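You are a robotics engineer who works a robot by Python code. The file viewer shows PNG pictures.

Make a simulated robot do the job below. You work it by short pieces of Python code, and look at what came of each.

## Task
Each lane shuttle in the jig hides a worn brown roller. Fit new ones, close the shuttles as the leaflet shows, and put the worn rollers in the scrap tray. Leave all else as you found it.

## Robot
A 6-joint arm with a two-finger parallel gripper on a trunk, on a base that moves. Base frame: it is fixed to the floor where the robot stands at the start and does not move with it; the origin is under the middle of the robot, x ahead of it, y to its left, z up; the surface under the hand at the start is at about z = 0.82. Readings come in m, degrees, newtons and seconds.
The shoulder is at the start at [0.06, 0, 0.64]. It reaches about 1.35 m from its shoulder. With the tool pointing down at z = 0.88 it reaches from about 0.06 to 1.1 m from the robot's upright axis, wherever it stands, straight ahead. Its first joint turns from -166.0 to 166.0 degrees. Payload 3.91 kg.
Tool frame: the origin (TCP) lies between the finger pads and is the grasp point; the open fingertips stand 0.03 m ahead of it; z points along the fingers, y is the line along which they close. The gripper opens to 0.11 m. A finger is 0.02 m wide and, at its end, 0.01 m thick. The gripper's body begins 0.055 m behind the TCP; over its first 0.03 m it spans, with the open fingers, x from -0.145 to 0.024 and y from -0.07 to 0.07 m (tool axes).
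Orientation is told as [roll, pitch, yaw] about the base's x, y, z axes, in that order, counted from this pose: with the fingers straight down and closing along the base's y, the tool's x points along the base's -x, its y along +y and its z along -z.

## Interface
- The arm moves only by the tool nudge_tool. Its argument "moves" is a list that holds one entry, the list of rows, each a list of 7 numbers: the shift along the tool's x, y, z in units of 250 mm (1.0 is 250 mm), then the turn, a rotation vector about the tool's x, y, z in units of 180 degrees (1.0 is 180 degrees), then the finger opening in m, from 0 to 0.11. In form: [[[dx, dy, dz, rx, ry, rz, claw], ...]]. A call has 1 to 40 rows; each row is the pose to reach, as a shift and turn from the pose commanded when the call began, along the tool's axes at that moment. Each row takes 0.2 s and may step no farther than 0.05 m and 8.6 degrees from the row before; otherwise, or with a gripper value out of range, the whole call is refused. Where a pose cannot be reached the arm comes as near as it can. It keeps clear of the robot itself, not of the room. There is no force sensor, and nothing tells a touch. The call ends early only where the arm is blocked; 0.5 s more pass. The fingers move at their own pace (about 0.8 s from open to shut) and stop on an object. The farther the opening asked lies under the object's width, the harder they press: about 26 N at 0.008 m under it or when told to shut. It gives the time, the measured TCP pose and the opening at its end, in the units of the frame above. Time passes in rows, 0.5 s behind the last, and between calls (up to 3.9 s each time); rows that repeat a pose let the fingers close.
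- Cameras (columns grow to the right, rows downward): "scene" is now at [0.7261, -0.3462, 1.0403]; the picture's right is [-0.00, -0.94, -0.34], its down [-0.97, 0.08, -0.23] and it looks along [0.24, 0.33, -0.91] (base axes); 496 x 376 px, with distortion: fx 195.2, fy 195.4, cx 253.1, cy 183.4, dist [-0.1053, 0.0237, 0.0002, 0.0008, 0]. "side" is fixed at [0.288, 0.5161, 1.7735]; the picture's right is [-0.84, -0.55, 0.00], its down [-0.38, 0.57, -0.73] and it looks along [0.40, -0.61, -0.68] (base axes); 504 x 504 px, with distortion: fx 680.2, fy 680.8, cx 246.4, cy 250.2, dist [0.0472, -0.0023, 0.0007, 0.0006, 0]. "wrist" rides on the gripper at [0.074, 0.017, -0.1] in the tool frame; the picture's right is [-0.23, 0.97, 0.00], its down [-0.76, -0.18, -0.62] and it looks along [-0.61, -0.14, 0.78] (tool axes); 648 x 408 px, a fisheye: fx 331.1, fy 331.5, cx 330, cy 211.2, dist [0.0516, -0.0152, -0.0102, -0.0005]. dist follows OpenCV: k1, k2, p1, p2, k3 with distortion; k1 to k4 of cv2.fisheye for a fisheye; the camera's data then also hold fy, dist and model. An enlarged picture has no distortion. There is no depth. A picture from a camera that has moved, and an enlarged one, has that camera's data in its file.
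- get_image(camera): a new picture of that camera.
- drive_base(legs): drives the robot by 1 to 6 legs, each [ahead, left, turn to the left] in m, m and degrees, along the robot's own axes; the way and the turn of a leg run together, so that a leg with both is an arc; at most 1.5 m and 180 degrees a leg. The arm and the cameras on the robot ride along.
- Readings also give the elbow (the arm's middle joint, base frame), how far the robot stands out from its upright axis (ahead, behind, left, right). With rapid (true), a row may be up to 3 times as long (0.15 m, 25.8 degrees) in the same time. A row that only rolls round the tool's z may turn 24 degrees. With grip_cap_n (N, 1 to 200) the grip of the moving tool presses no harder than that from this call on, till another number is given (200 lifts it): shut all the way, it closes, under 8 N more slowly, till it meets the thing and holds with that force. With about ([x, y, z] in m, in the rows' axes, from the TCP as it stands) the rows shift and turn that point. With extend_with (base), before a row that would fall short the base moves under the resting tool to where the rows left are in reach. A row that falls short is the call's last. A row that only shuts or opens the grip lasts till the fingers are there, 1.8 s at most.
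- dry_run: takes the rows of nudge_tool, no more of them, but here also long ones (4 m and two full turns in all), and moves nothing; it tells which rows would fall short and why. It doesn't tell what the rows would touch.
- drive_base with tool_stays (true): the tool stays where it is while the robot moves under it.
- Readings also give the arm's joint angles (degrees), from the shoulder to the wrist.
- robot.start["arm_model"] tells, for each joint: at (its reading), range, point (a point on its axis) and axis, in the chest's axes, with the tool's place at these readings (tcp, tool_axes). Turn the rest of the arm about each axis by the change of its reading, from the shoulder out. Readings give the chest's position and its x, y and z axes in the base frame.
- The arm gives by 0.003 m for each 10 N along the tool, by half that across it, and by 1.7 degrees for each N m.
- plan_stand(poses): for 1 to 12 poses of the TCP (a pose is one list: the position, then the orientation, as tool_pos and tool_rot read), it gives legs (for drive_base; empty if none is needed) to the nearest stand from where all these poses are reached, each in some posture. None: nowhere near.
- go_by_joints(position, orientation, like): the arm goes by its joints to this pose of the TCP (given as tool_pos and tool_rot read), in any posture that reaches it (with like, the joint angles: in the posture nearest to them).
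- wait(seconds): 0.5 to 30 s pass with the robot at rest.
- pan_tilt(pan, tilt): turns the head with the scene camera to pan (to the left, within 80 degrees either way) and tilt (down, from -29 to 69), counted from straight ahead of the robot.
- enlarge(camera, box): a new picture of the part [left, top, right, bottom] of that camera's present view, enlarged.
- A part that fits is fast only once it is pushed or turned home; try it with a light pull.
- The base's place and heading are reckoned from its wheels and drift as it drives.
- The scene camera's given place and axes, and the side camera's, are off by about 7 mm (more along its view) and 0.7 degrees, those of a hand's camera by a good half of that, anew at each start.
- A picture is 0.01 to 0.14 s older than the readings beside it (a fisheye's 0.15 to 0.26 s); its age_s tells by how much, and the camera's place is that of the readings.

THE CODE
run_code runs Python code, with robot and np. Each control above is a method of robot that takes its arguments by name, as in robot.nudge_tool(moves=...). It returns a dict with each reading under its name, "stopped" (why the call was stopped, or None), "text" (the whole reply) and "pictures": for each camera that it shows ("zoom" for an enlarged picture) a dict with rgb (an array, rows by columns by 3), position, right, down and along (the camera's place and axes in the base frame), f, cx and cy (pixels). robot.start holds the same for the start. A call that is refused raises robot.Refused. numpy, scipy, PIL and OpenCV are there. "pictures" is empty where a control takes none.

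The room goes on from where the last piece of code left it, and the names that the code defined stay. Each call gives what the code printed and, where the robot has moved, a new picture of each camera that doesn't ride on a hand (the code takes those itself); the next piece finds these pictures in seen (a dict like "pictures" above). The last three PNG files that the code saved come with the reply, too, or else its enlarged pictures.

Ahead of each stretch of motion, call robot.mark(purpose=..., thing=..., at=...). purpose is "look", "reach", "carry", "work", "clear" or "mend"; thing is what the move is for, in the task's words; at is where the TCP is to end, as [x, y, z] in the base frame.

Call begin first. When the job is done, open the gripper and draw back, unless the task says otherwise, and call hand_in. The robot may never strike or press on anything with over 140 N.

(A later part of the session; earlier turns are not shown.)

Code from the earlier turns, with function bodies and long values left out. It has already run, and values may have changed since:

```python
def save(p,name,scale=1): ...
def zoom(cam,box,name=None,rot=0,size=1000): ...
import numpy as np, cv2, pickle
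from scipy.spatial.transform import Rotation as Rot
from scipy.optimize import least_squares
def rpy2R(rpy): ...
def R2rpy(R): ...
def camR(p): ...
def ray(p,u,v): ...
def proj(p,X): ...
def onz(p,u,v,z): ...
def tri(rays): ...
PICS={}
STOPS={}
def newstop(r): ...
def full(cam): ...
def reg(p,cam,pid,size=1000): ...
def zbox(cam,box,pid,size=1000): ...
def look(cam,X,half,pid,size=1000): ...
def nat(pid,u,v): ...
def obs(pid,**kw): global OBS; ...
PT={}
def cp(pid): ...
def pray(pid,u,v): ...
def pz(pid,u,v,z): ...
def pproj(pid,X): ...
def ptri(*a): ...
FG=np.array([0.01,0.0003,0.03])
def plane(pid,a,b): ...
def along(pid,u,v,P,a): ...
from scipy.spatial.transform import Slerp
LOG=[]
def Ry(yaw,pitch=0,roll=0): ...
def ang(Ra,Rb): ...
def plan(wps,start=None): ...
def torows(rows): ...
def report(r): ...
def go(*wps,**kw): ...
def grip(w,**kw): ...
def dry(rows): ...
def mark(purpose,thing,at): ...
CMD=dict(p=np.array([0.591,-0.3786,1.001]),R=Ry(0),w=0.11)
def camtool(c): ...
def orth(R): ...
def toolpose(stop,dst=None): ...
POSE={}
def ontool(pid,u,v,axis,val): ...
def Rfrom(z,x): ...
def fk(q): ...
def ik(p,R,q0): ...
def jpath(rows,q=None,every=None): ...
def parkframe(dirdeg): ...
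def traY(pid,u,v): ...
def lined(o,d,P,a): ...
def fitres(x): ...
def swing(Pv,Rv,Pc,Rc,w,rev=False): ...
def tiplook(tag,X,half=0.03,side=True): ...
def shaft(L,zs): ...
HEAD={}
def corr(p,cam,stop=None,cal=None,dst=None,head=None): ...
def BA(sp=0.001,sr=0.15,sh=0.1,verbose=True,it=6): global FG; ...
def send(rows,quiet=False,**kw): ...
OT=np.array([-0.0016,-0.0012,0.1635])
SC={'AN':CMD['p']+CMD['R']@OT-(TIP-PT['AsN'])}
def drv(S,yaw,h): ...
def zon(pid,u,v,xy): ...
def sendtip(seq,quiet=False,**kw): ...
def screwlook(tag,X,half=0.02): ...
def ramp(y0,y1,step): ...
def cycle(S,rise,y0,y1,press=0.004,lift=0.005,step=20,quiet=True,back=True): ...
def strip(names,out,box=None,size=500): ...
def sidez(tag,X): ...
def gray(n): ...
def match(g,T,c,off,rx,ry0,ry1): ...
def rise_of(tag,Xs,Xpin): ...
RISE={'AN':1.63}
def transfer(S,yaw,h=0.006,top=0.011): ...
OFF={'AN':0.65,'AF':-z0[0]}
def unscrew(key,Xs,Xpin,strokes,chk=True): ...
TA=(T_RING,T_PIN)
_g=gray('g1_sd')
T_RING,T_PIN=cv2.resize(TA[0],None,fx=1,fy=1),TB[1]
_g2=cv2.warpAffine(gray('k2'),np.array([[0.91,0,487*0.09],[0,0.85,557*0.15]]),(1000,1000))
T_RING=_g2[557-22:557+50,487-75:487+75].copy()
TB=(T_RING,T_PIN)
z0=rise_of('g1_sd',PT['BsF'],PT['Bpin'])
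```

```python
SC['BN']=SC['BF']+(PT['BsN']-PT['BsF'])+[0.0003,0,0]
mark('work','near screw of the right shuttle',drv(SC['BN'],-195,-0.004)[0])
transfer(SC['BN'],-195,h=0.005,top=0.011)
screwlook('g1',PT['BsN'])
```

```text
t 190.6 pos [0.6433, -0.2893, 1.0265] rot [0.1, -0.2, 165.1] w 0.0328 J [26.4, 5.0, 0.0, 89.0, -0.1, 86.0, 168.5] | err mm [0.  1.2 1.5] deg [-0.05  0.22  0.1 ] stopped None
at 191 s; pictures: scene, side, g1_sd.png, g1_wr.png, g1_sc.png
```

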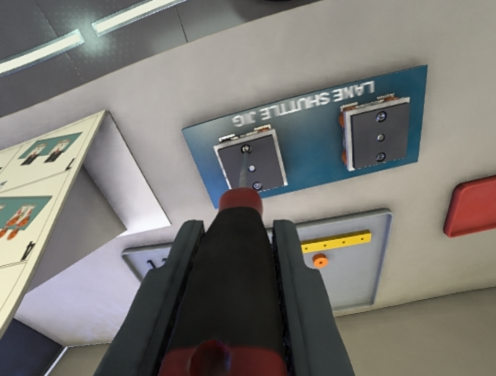

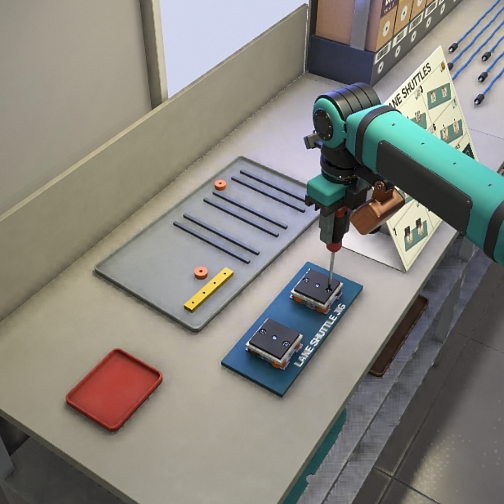

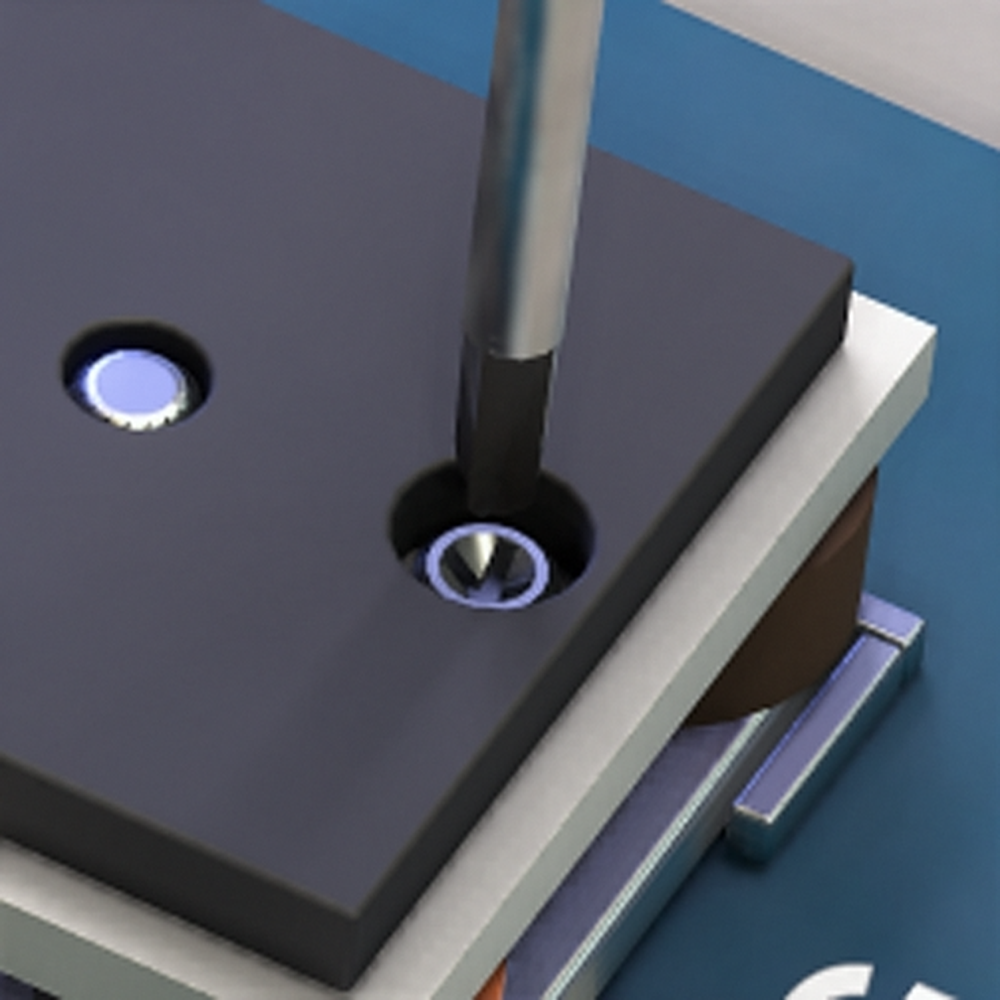

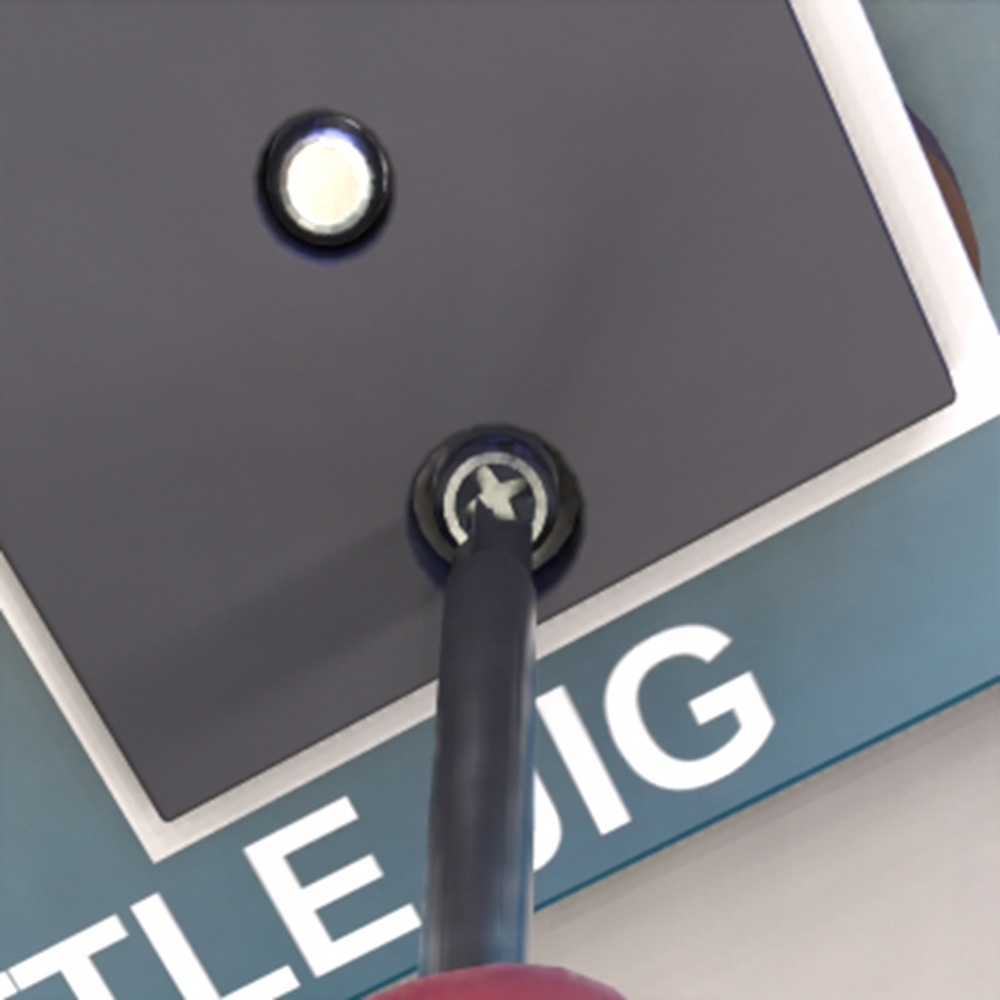

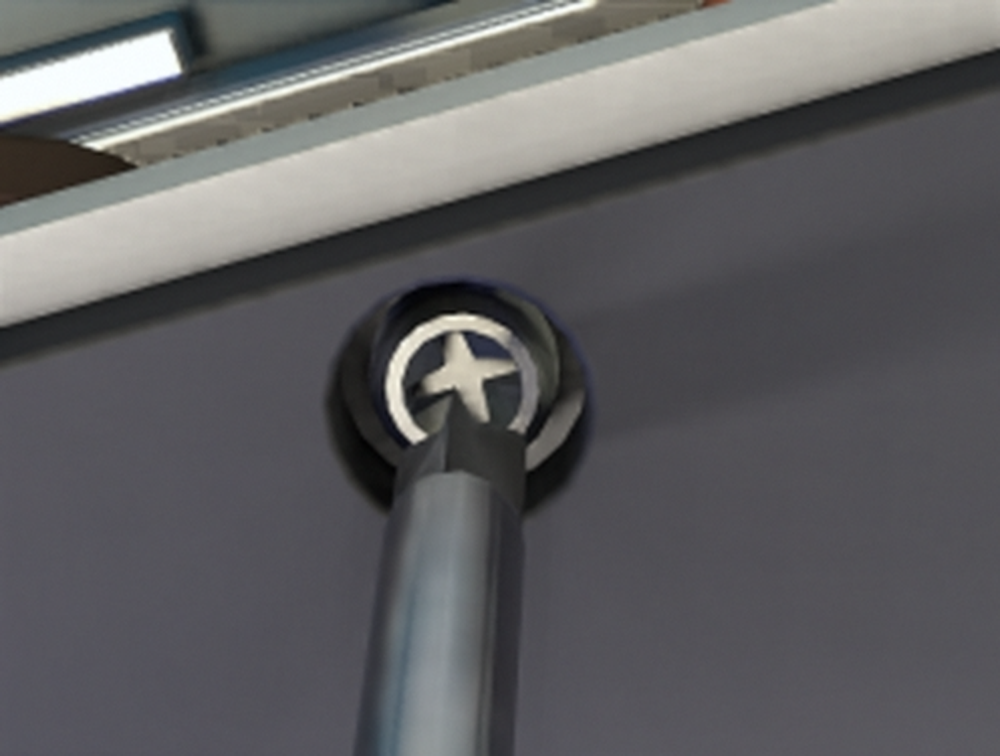

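```python
z0=rise_of('g1_sd',PT['BsN'],PT['Bpin']); print(z0)
OFF['BN']=-z0[0]; RISE['BN']=0.0
SC['BN']+=np.array([0.0003,0.0002,0])
nm=unscrew('BN',PT['BsN'],PT['Bpin'],[(-195,142)]+[(-138,142)]*4+[(-48,142)])
```

```text
(np.float64(-0.3715423188056475), 0.7867670059204102, 0.9983993172645569, array([487., 570.]), array([136., 376.]))
BN rise 0.34 d 0.34 match 0.87 1.0 [478. 569.] [127. 379.] [351. 190.]
BN rise 1.04 d 0.7 match 0.9 1.0 [478. 558.] [125. 376.] [353. 182.]
BN rise 1.66 d 0.62 match 0.92 1.0 [481. 549.] [126. 374.] [355. 175.]
BN rise 2.25 d 0.6 match 0.91 1.0 [485. 543.] [130. 375.] [355. 168.]
BN rise 2.86 d 0.61 match 0.89 1.0 [486. 537.] [130. 376.] [356. 161.]
BN rise 2.48 d -0.39 match 0.91 1.0 [481. 542.] [121. 376.] [360. 166.]
at 232 s; pictures: scene, side, q4.png, q5.png, k.png
```

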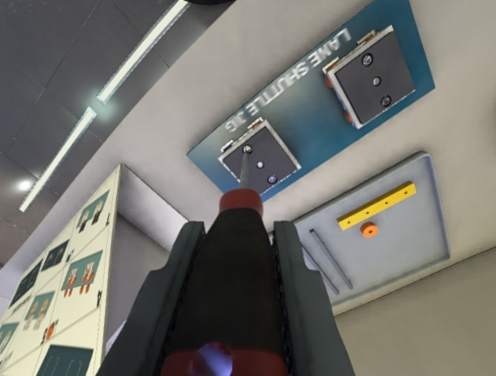

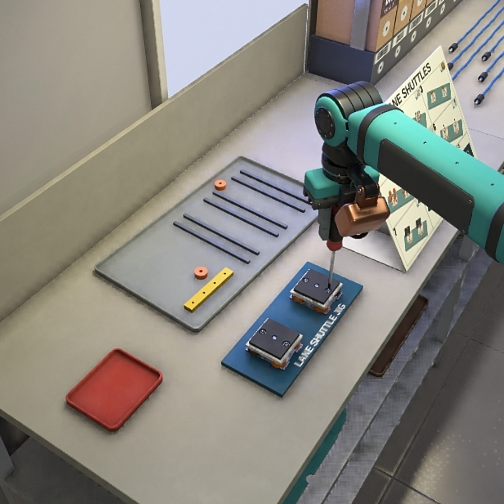

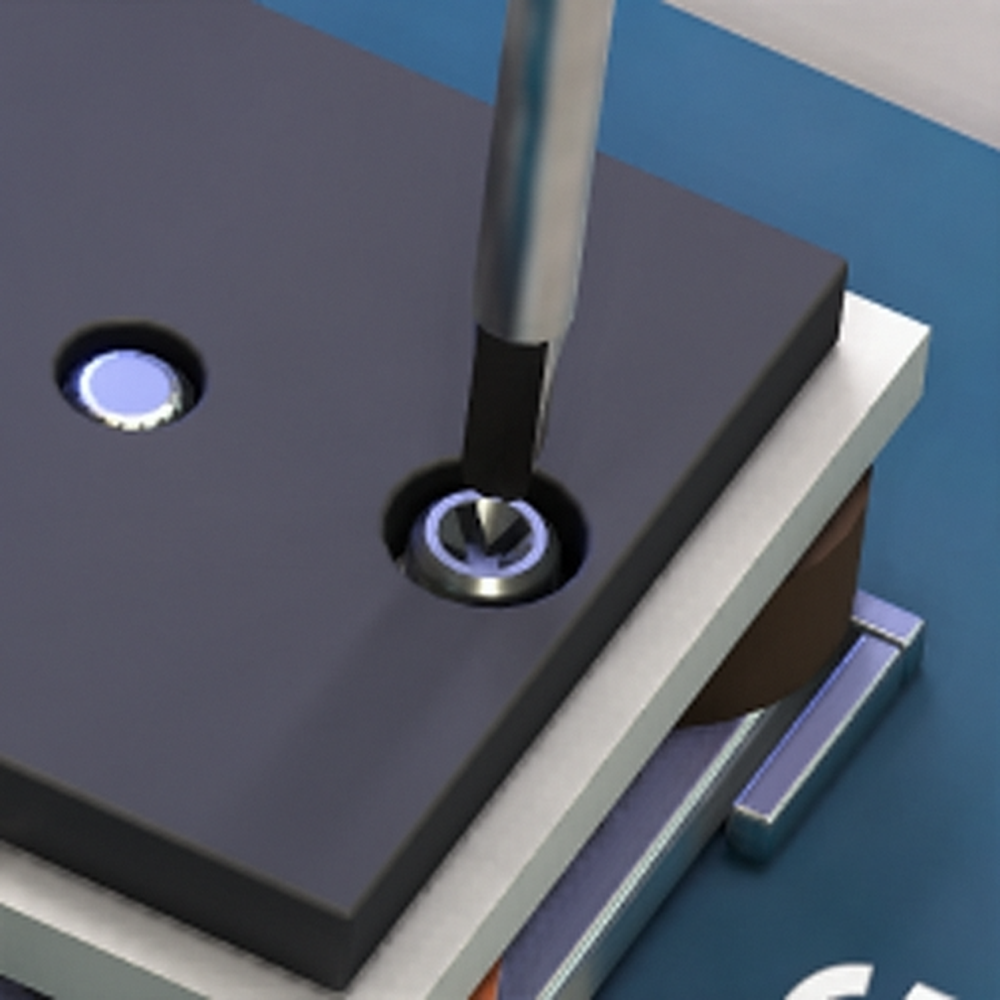

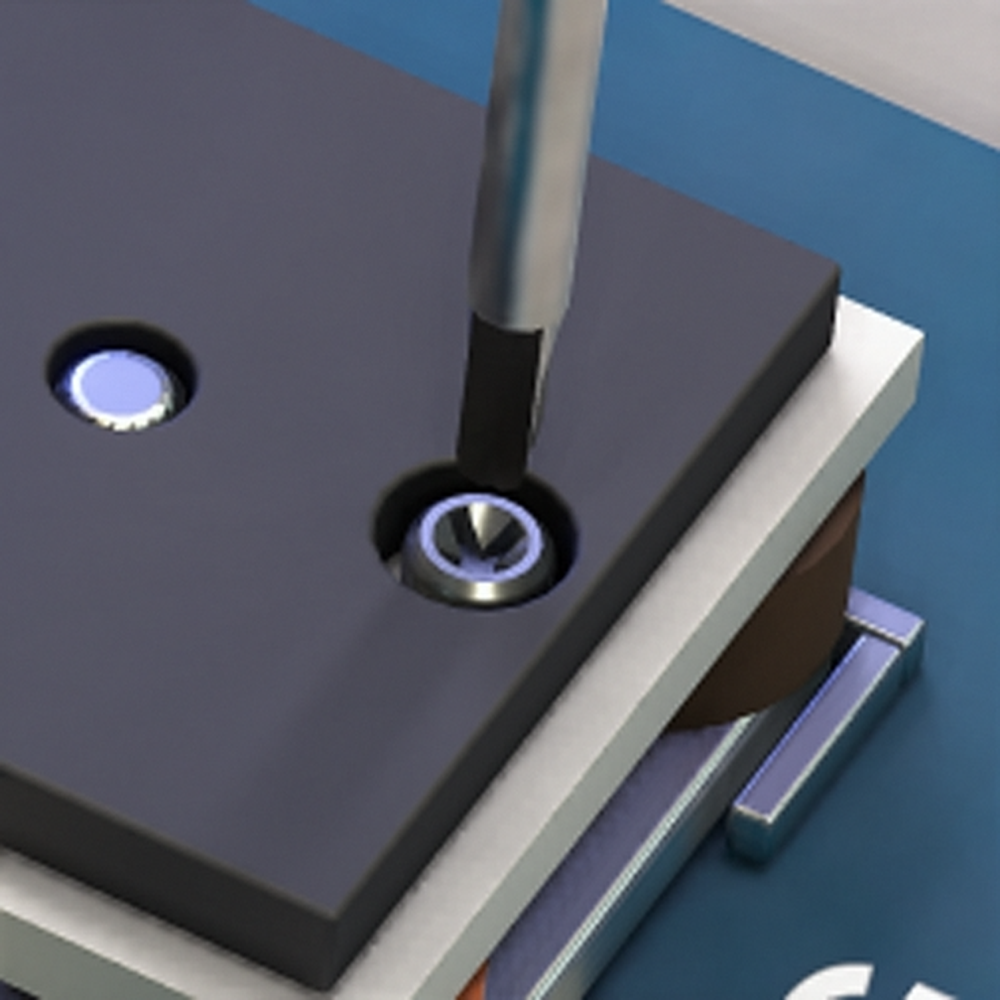

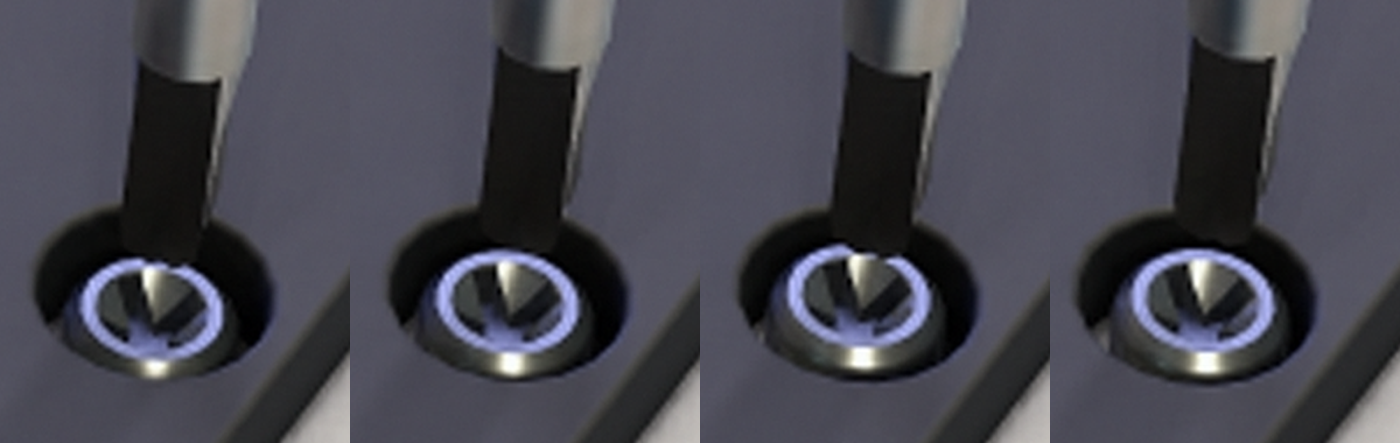

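```python
Pe,Re=POSE['drv_edge']; p=CMD['p'].copy()
Rh=Slerp([0,1],Rot.from_matrix([Re,Ry(-110)]))(0.5).as_matrix()
Pmid=np.array([0.635,-0.08,1.075])
rows=plan([dict(p=p+[0,0,0.022],v=0.1),dict(p=(p+Pmid)/2+[0,0,0.018],R=Ry(16),wv=95),dict(p=Pmid,R=Ry(-110),wv=95),dict(p=Pe+[0.01,-0.04,0.17],R=Rh),dict(p=Pe+[0,0,0.05],R=Re),dict(p=Pe+[0,0,0.01],v=0.1),dict(p=Pe,v=0.02)])
Q=jpath(rows); print(min((p+R@OT)[2] for p,R,w in rows[2:-8]))
mark('carry','screwdriver to the bench edge',Pe)
r=send(rows,rapid=True)
r=send([(CMD['p'],CMD['R'],0.046)]*3)
zbox('scene',[130,0,370,376],'c_sc'); look('side',CMD['p']+CMD['R']@np.array([0,0,0.10]),0.09,'c_sd')
```

```text
rows 33 min [ -36.   -2.    0.   87.  -66.   86. -168.] max [ 26.  17.   0. 118.  -0. 111. 140.] maxstep [ 6.1  2.3  0.   2.5  7.   3.2 20.5]
0.8757178848816192
t 239.2 pos [0.5923, 0.1699, 0.8346] rot [-2.0, -86.3, -83.4] w 0.0324 J [-36.0, 16.0, 0.0, 117.9, -64.5, 109.3, 139.4] | err mm [-1.1  0.5  0.9] deg [ 0.26  0.15 -0.08] stopped None
t 240.2 pos [0.5926, 0.1703, 0.834] rot [-3.2, -86.3, -82.3] w 0.0466 J [-36.0, 16.1, 0.0, 117.9, -64.5, 109.3, 139.4] | err mm [-0.8  0.9  0.3] deg [ 0.25  0.23 -0.17] stopped None
at 240 s; pictures: scene, side, c_sc.png, c_sd.png
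```

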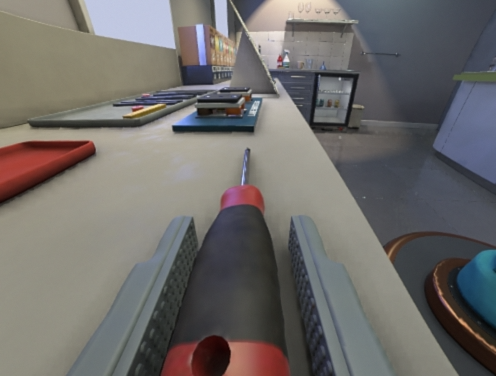

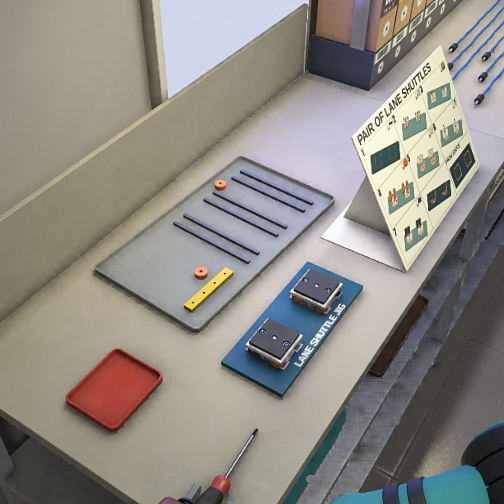

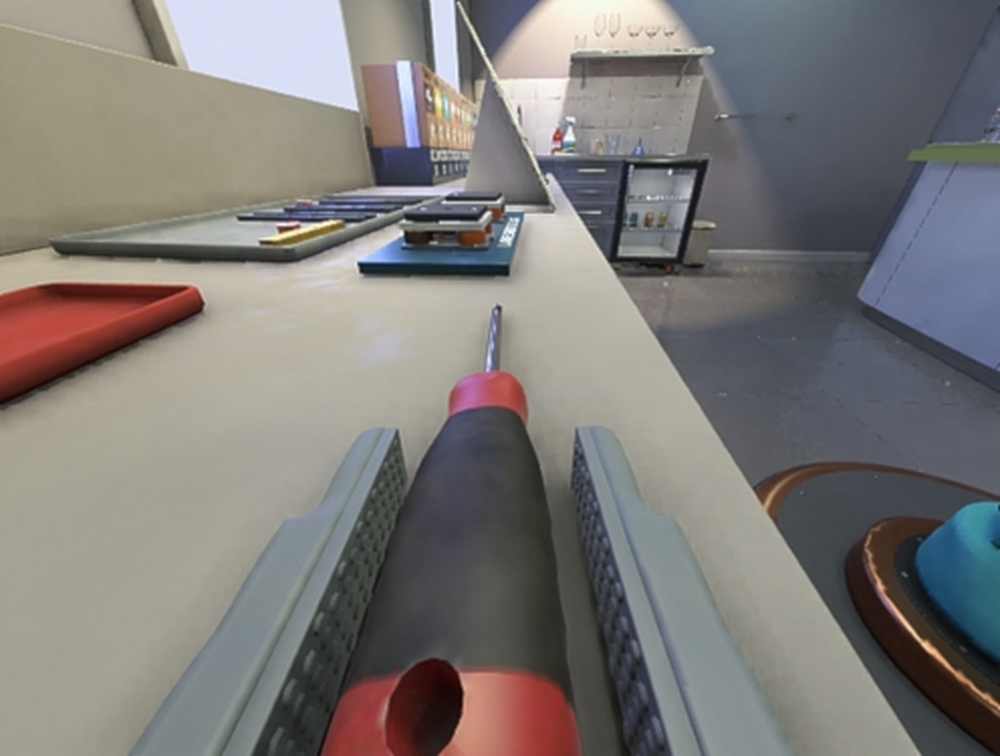

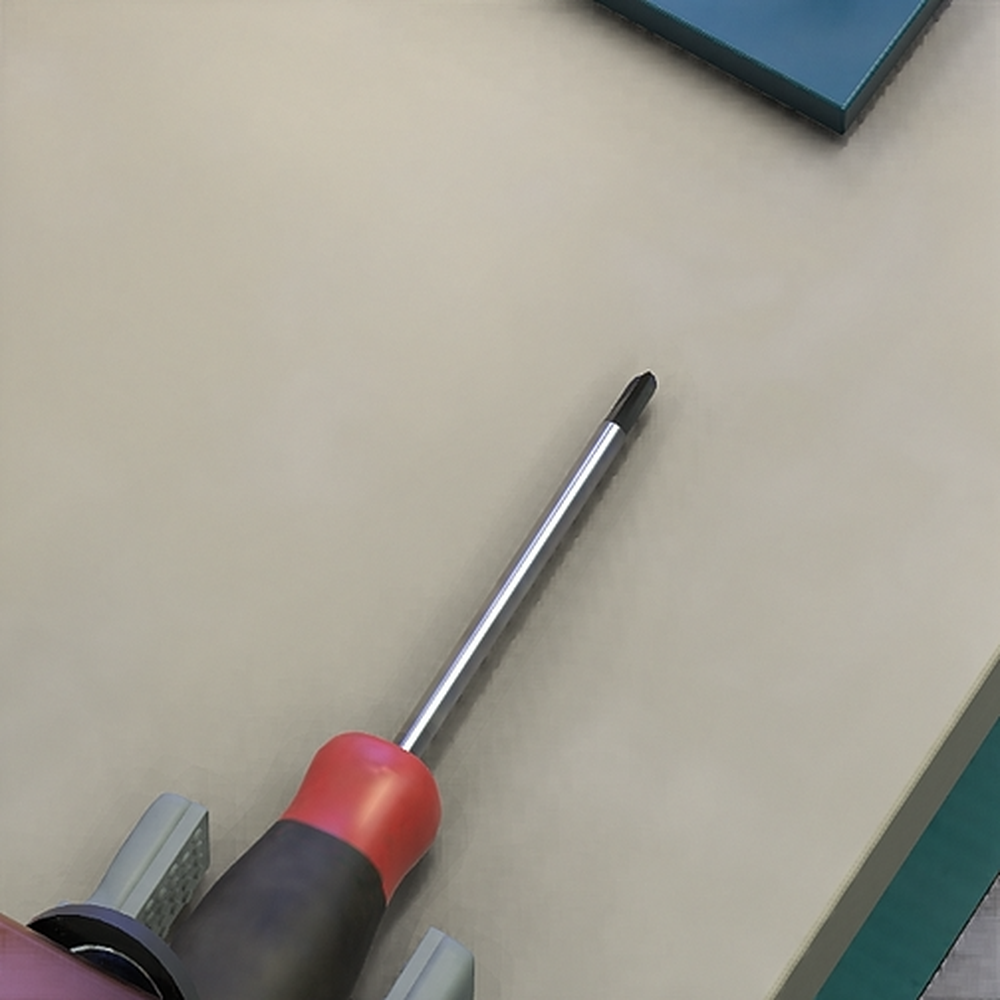

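```python
Pe,Re=POSE['drv_edge']
PA=np.array([0.6668,-0.1390,0.8775])
Rh=Slerp([0,1],Rot.from_matrix([Re,Ry(-45)]))(0.55).as_matrix()
rows=plan([dict(p=Pe+[0,0.003,0.045],w=0.052,v=0.12),dict(p=Pe+[0.015,-0.04,0.11],R=Rh,w=0.07),dict(p=PA+[-0.01,0.08,0.075],R=Ry(-45),w=0.09),dict(p=PA+[0,0,0.05],R=Ry(0)),dict(p=PA+[0,0,0.035],v=0.08)])
Q=jpath(rows)
mark('reach','top plate of the left shuttle',PA)
r=send(rows)
look('scene',PT['Apin'],0.06,'a3_sc'); look('wrist',PT['Apin'],0.06,'a3_wr')
look('side',Pe+Re@np.array([0,0,0.10]),0.09,'c_sd2')
```

```text
rows 24 min [-36.  -3.   0. 102. -66.  72. -13.] max [ 13.  16.   0. 118.  -0. 110. 139.] maxstep [ 5.9  2.6  0.   2.   7.7  5.1 10.9]
t 246.1 pos [0.6647, -0.1388, 0.9133] rot [0.0, 0.1, 0.1] w 0.0893 J [12.9, 3.2, 0.0, 103.1, 0.0, 73.8, -12.9] | err mm [-2.1  0.2  0.8] deg [-0.   0.1  0.1] stopped None
at 246 s; pictures: scene, side, a3_sc.png, a3_wr.png, c_sd2.png
```

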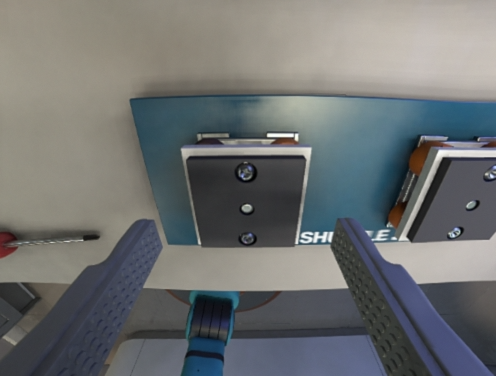

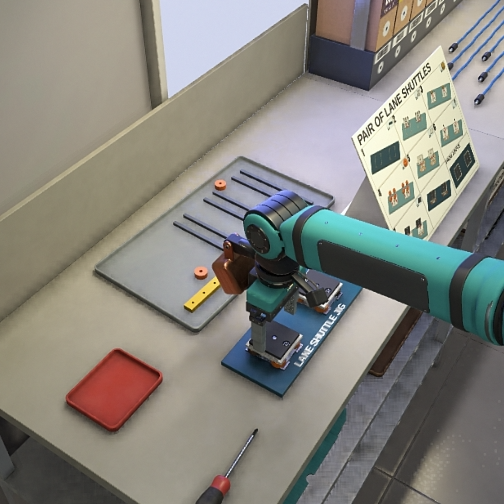

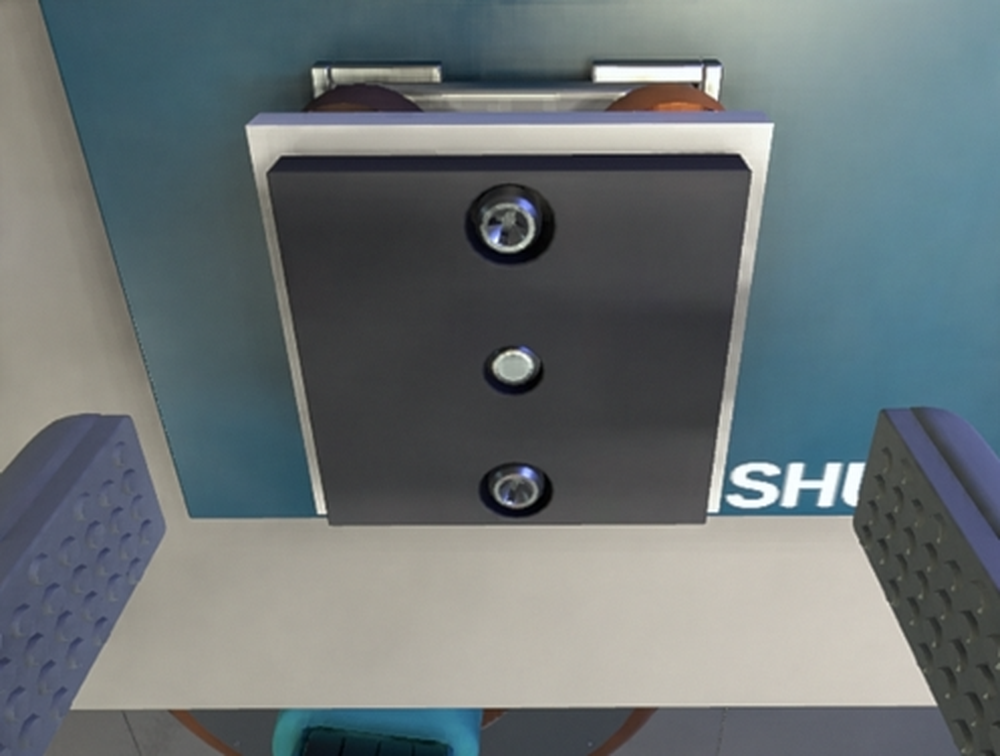

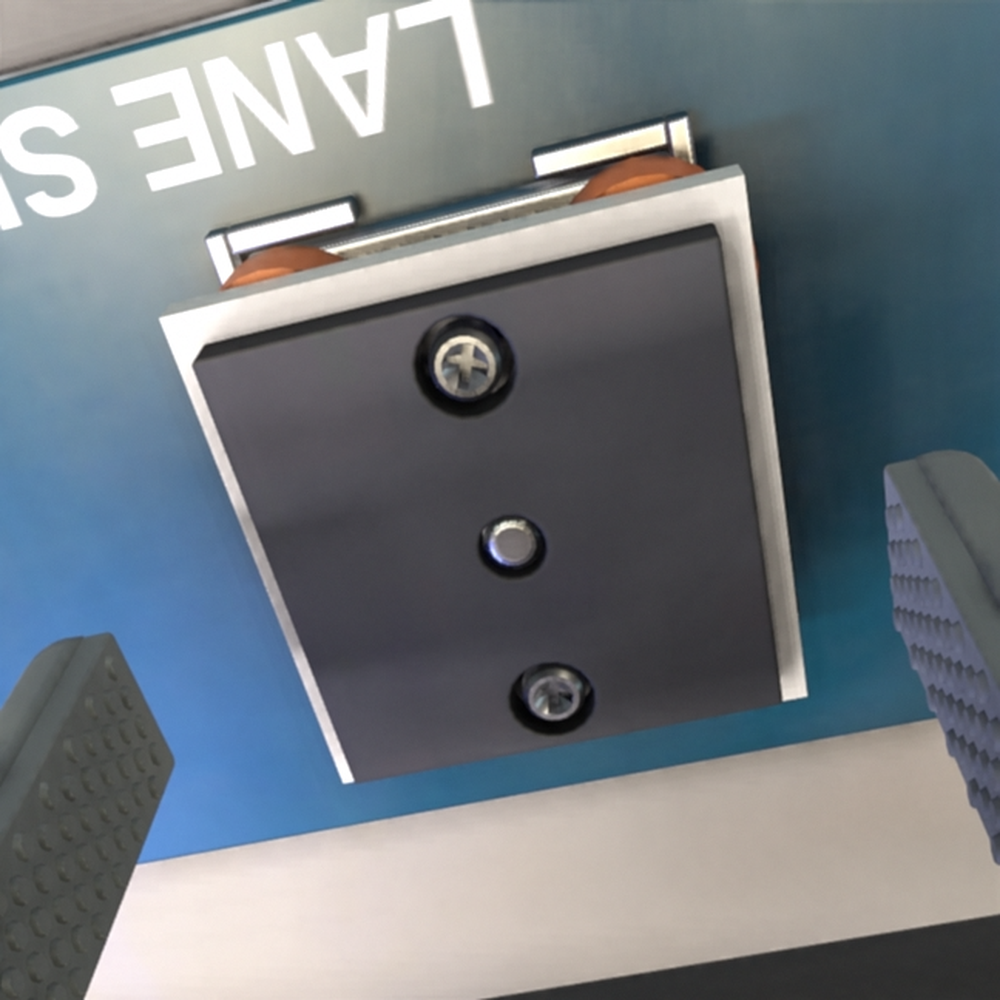

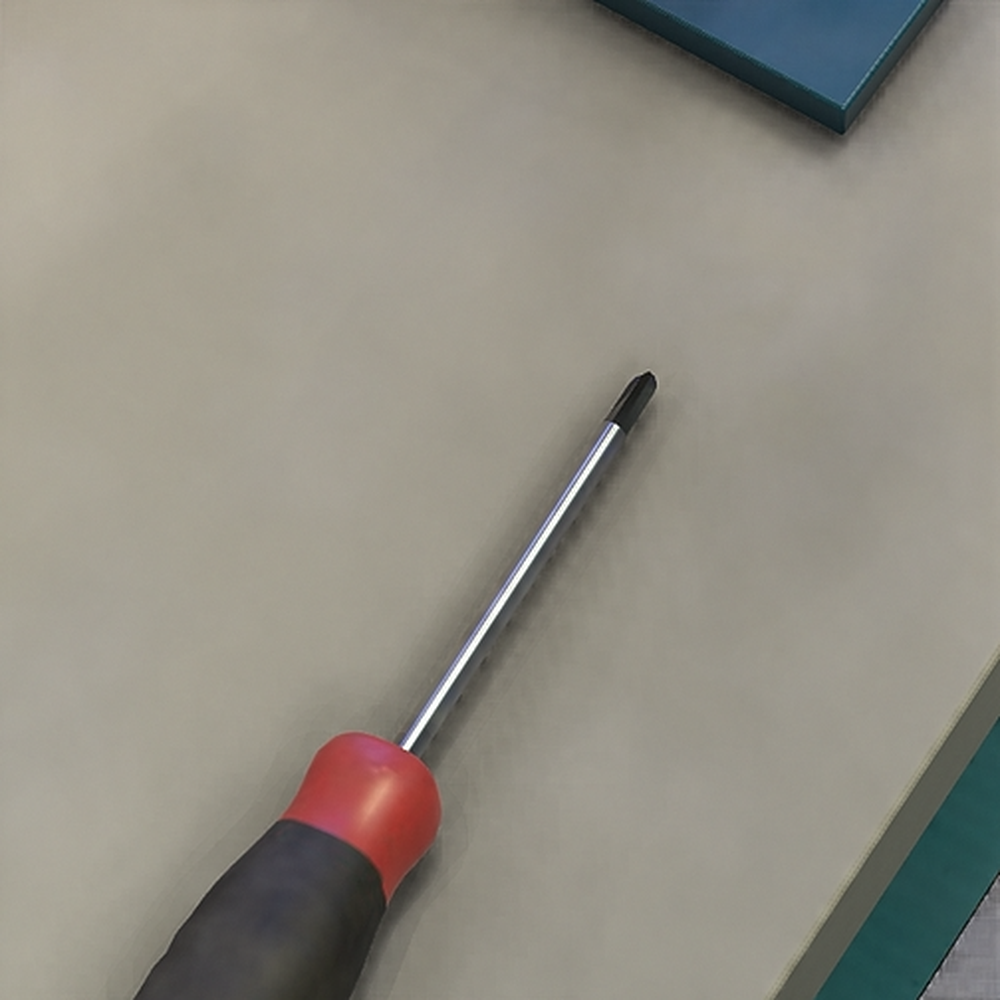

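```python
SG={'FL':(1,1),'FR':(1,-1),'NL':(-1,1),'NR':(-1,-1)}
for a in 'AB':
    C=np.mean([PT[a+'pl_'+c] for c in SG],0); print(a,C,[np.round((PT[a+'pl_'+c]-C)*1000,2) for c in SG],[np.round((PT[a+'pad_'+c]-C)*1000,2) for c in SG],np.round((PT[a+'pin']-C)*1000,2))
LID={**{'pl'+c:np.array([sx*0.03595,sy*0.03595,0]) for c,(sx,sy) in SG.items()},**{'pd'+c:np.array([sx*0.03175,sy*0.03175,0.0068]) for c,(sx,sy) in SG.items()},'pin':np.array([0,0,0.0059])}
def fitbody(ob,model,X0,yaw0=0,fingers=None,level=0.3,verbose=True):
    """ob: {pid:{name:uv}}; hand cameras only. Pose of the body in the hand, told in the axes of the commanded pose."""
    st=PICS[next(iter(ob))]['stop']; t,R=toolpose(st); Rc=[l for l in LOG if l[0]==st]; Rc=Rc[-1][1] if Rc else CMD
    def res(x,det=False):
        Rb=Rot.from_rotvec([x[3],x[4],0]).as_matrix()@Rot.from_rotvec([0,0,x[5]]).as_matrix(); r=[]
        for pid,o in ob.items():
            P=PICS[pid]; q=corr(P['p'],P['cam'],st,head={st:x[6:8]})
            for n,uv in o.items():
                if isinstance(n,tuple): X=t+R@np.array([n[0]*FG[0],n[1]*(STOPS[st]['width']/2+FG[1]),FG[2]]); wgt=3
                else: X=t+R@Rc['R'].T@(x[:3]+Rb@model[n]); wgt=1.5
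                e=(proj(q,X)+.5)*P['s']-.5-np.array(uv); r+=list(e/wgt)
                if det and np.abs(e).max()>3.5: print('  resid',pid,n,np.round(e,1))
        return np.r_[r,x[3:5]/np.radians(level),x[6:8]/np.radians(0.5)]
    s=least_squares(res,np.r_[np.array(X0)-t,0,0,np.radians(yaw0),0,0],x_scale=1e-3); res(s.x,True); HEAD[st]=s.x[6:8]
    if verbose: print('body - tcp mm',np.round(s.x[:3]*1000,2),'tilt',np.round(np.degrees(s.x[3:5]),2),'yaw',round(np.degrees(s.x[5]),2),'head',np.round(np.degrees(s.x[6:8]),2),'rms',round(np.sqrt((s.fun**2).mean()),2),'| in cmd frame',Rc['p']+s.x[:3])
    return s.x[:3],np.degrees(s.x[5]),np.degrees(s.x[3:5])
d,yw,tl=fitbody({'a3_sc':{'plFL':(246,126),'plFR':(774,124),'plNL':(316,514),'plNR':(720,512),'pdFL':(267,173),'pdFR':(751,170),'pdNL':(329,524),'pdNR':(705,523),'pin':(513,366),(-1,1):(130,416),(-1,-1):(882,409),(1,1):(167,531),(1,-1):(851,524)},
 'a3_wr':{'plNR':(159,319),'plNL':(743,175),'plFL':(807,696),'plFR':(343,783),'pdNR':(193,363),'pdNL':(718,236),'pin':(511,543)}},LID,PT['Apin'],level=1)
```

```text
A [ 0.6653 -0.1389  0.8544] [array([36.05, 35.95,  0.14]), array([ 35.92, -36.14,  -0.11]), array([-35.9 ,  36.11,   0.08]), array([-36.07, -35.92,  -0.11])] [array([31.8 , 31.65,  6.85]), array([ 31.59, -31.84,   6.83]), array([-31.63,  31.86,   6.69]), array([-31.81, -31.72,   6.88])] [-0.    0.04  5.88]
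B [ 0.6648 -0.2891  0.8544] [array([36.11, 35.96,  0.01]), array([ 35.89, -36.22,   0.05]), array([-35.87,  36.21,   0.01]), array([-36.13, -35.95,  -0.07])] [array([31.87, 31.53,  6.71]), array([ 31.74, -32.02,   6.7 ]), array([-31.73,  31.81,   6.72]), array([-31.85, -31.65,   6.78])] [-0.04 -0.03  5.75]
  resid a3_sc (-1, 1) [ 6.1 -4.5]
  resid a3_sc (1, 1) [ 6.2 -0.9]
  resid a3_sc (1, -1) [4.1 2.3]
body - tcp mm [  0.35   0.52 -58.74] tilt [-0.09 -0.05] yaw -0.15 head [-0.13 -0.42] rms 0.93 | in cmd frame [ 0.6672 -0.1385  0.8538]
at 246 s; pictures: none, as the robot has not moved
```

```python
PA=np.array([0.6672,-0.1385,0.8784]); POSE['lidA']=PA.copy()
mark('reach','top plate of the left shuttle',PA)
r=go(dict(p=PA+[0,0,0.012],R=Ry(-0.15),w=0.083,v=0.1),dict(p=PA,v=0.05))
r=grip(0.065)
look('scene',PT['Apin'],0.06,'a4_sc'); look('wrist',PT['Apin'],0.06,'a4_wr')
mark('carry','top plate of the left shuttle to the rails',[0.862,-0.3175,0.86])
r=go(dict(p=PA+[0,0,0.007],v=0.012),dict(p=PA+[0,0,0.02],v=0.03))
look('side',PT['Apin'],0.06,'a5_sd'); look('scene',PT['Apin'],0.06,'a5_sc'); look('wrist',PT['Apin'],0.06,'a5_wr')
```

```text
t 247.7 pos [0.6661, -0.1364, 0.8797] rot [0.1, 0.2, 0.1] w 0.0827 J [12.8, 4.1, 0.0, 105.6, 0.1, 70.4, -12.8] | err mm [-1.1  2.1  1.3] deg [0.1  0.2  0.25] stopped None
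t 248.6 pos [0.6659, -0.1371, 0.8795] rot [0.1, -0.1, 0.0] w 0.0711 J [12.8, 3.9, 0.0, 105.8, 0.1, 70.0, -12.8] | err mm [-1.3  1.4  1.1] deg [ 0.1  -0.1   0.15] stopped None
t 250.7 pos [0.6674, -0.1379, 0.9] rot [0.2, 0.0, 0.0] w 0.0711 J [12.8, 3.5, 0.0, 104.1, 0.1, 72.2, -12.9] | err mm [0.2 0.6 1.6] deg [ 0.2  -0.    0.15] stopped None
at 251 s; pictures: scene, side, a5_sd.png, a5_sc.png, a5_wr.png
```

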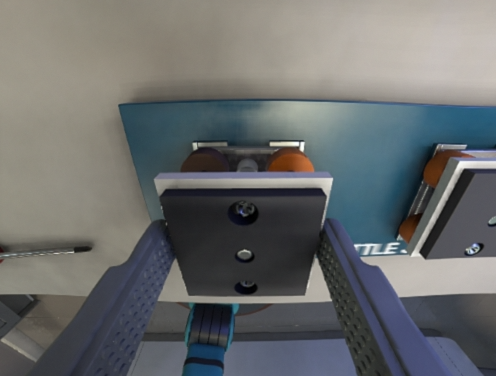

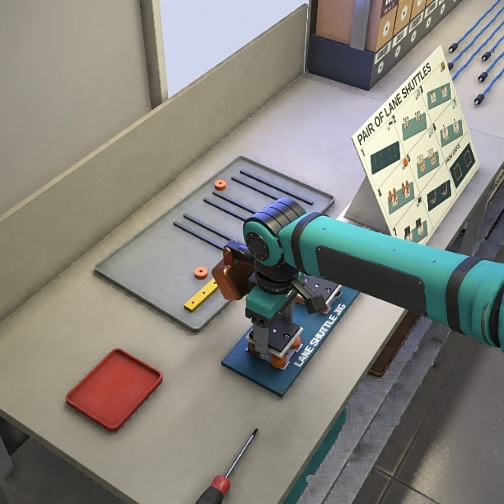

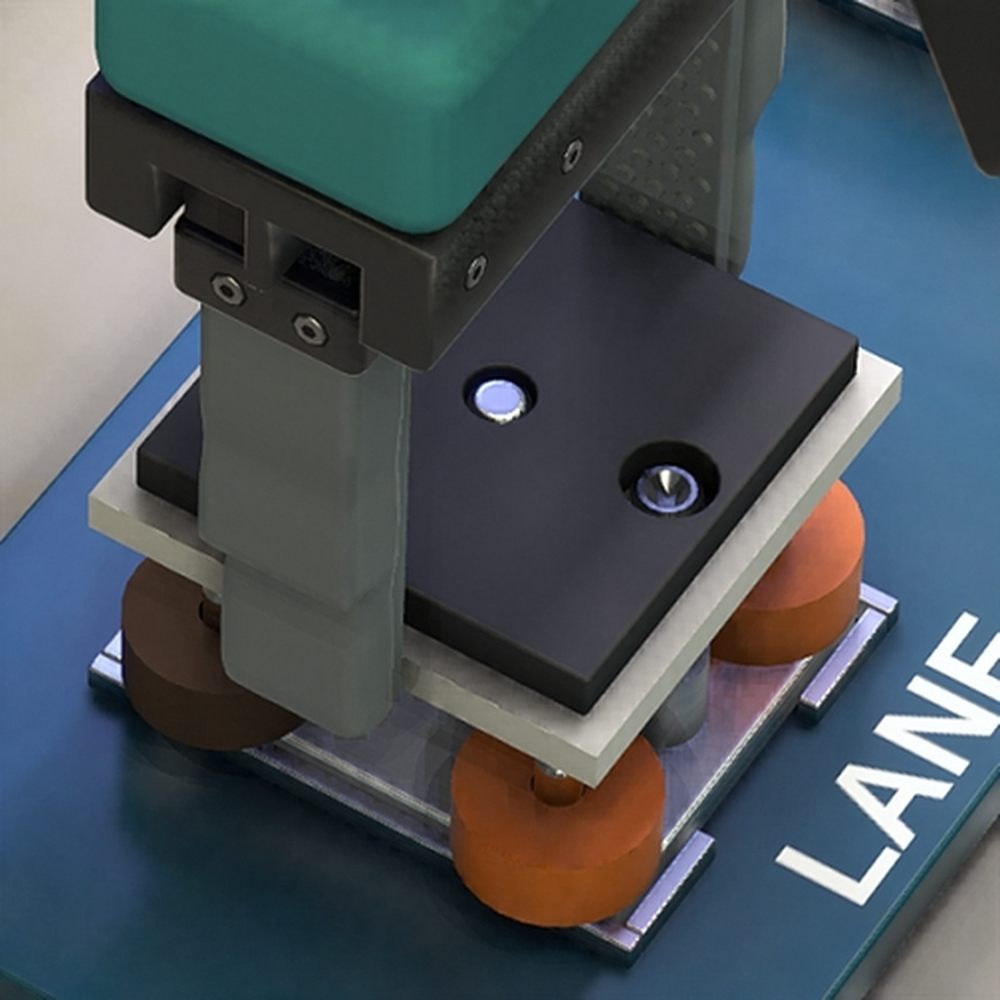

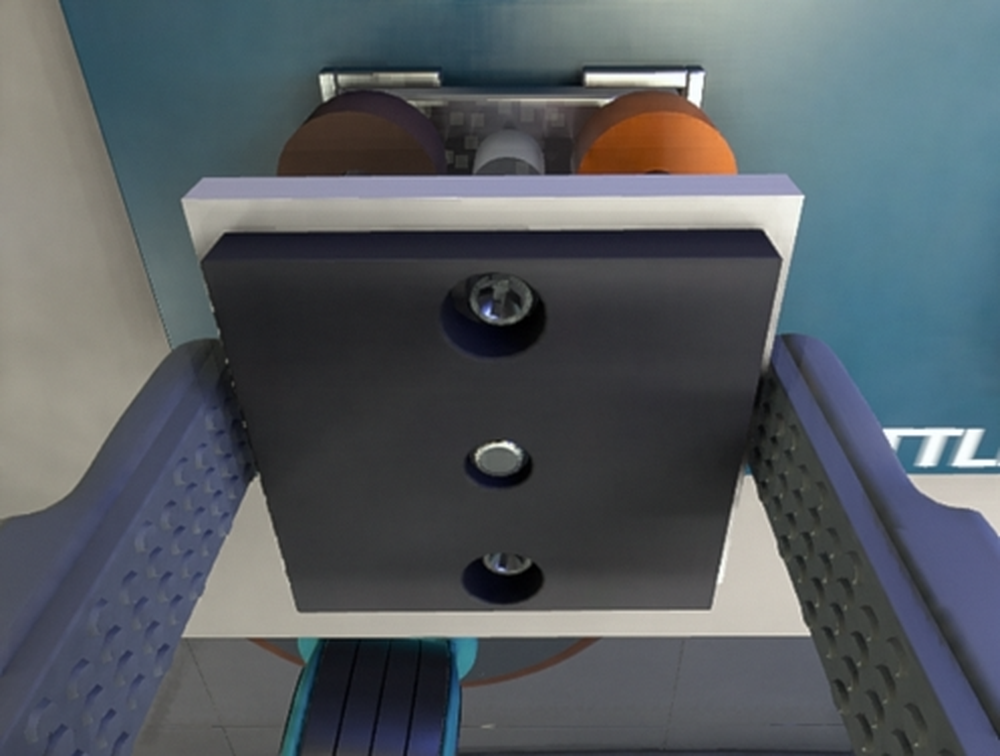

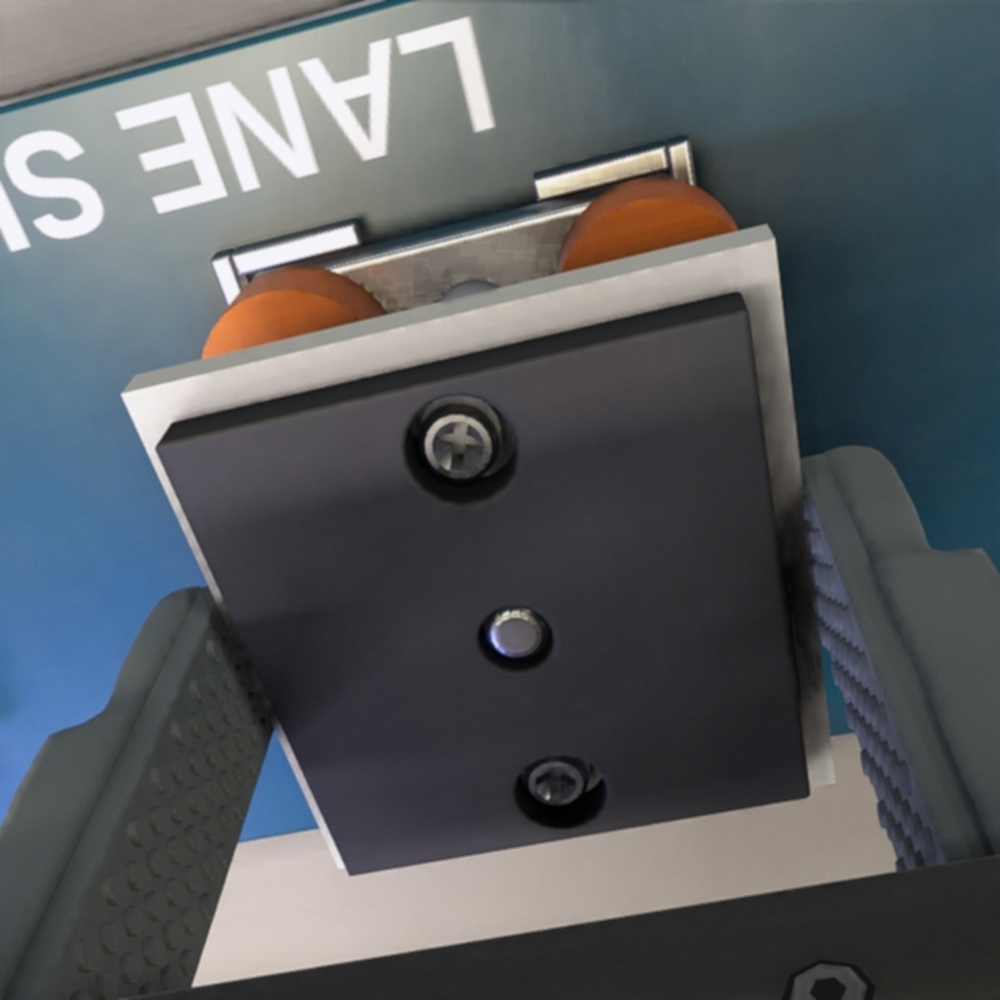

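```python
print(PT['r1NL'],PT['r1FR'],PT['r2NL'],PT['r2FR'])
PR=np.array([0.870,-0.3182,0.8590]); POSE['rail']=PR.copy()
mark('carry','top plate of the left shuttle to the rails',PR)
r=go(dict(p=PA+[0.005,-0.004,0.04],v=0.1),dict(p=PR+[-0.01,0.008,0.05],v=0.17),dict(p=PR+[0,0,0.012],v=0.08),dict(p=PR,v=0.02))
look('side',[0.868,-0.318,0.835],0.06,'r_a'); look('scene',[0.868,-0.318,0.835],0.06,'r_b')
look('side',PT['Apin']-[0,0,0.012],0.05,'openA_sd')
```

```text
[ 0.824  -0.2967  0.8301] [ 1.0227 -0.3172  0.8301] [ 0.8219 -0.3284  0.8301] [ 1.0206 -0.3489  0.8301]
t 254.2 pos [0.8672, -0.318, 0.861] rot [0.2, 0.0, 0.0] w 0.0711 J [21.5, 27.9, 0.0, 74.4, 0.1, 77.4, -21.5] | err mm [-2.8  0.2  2. ] deg [ 0.2  -0.    0.15] stopped None
at 254 s; pictures: scene, side, r_a.png, r_b.png, openA_sd.png
```

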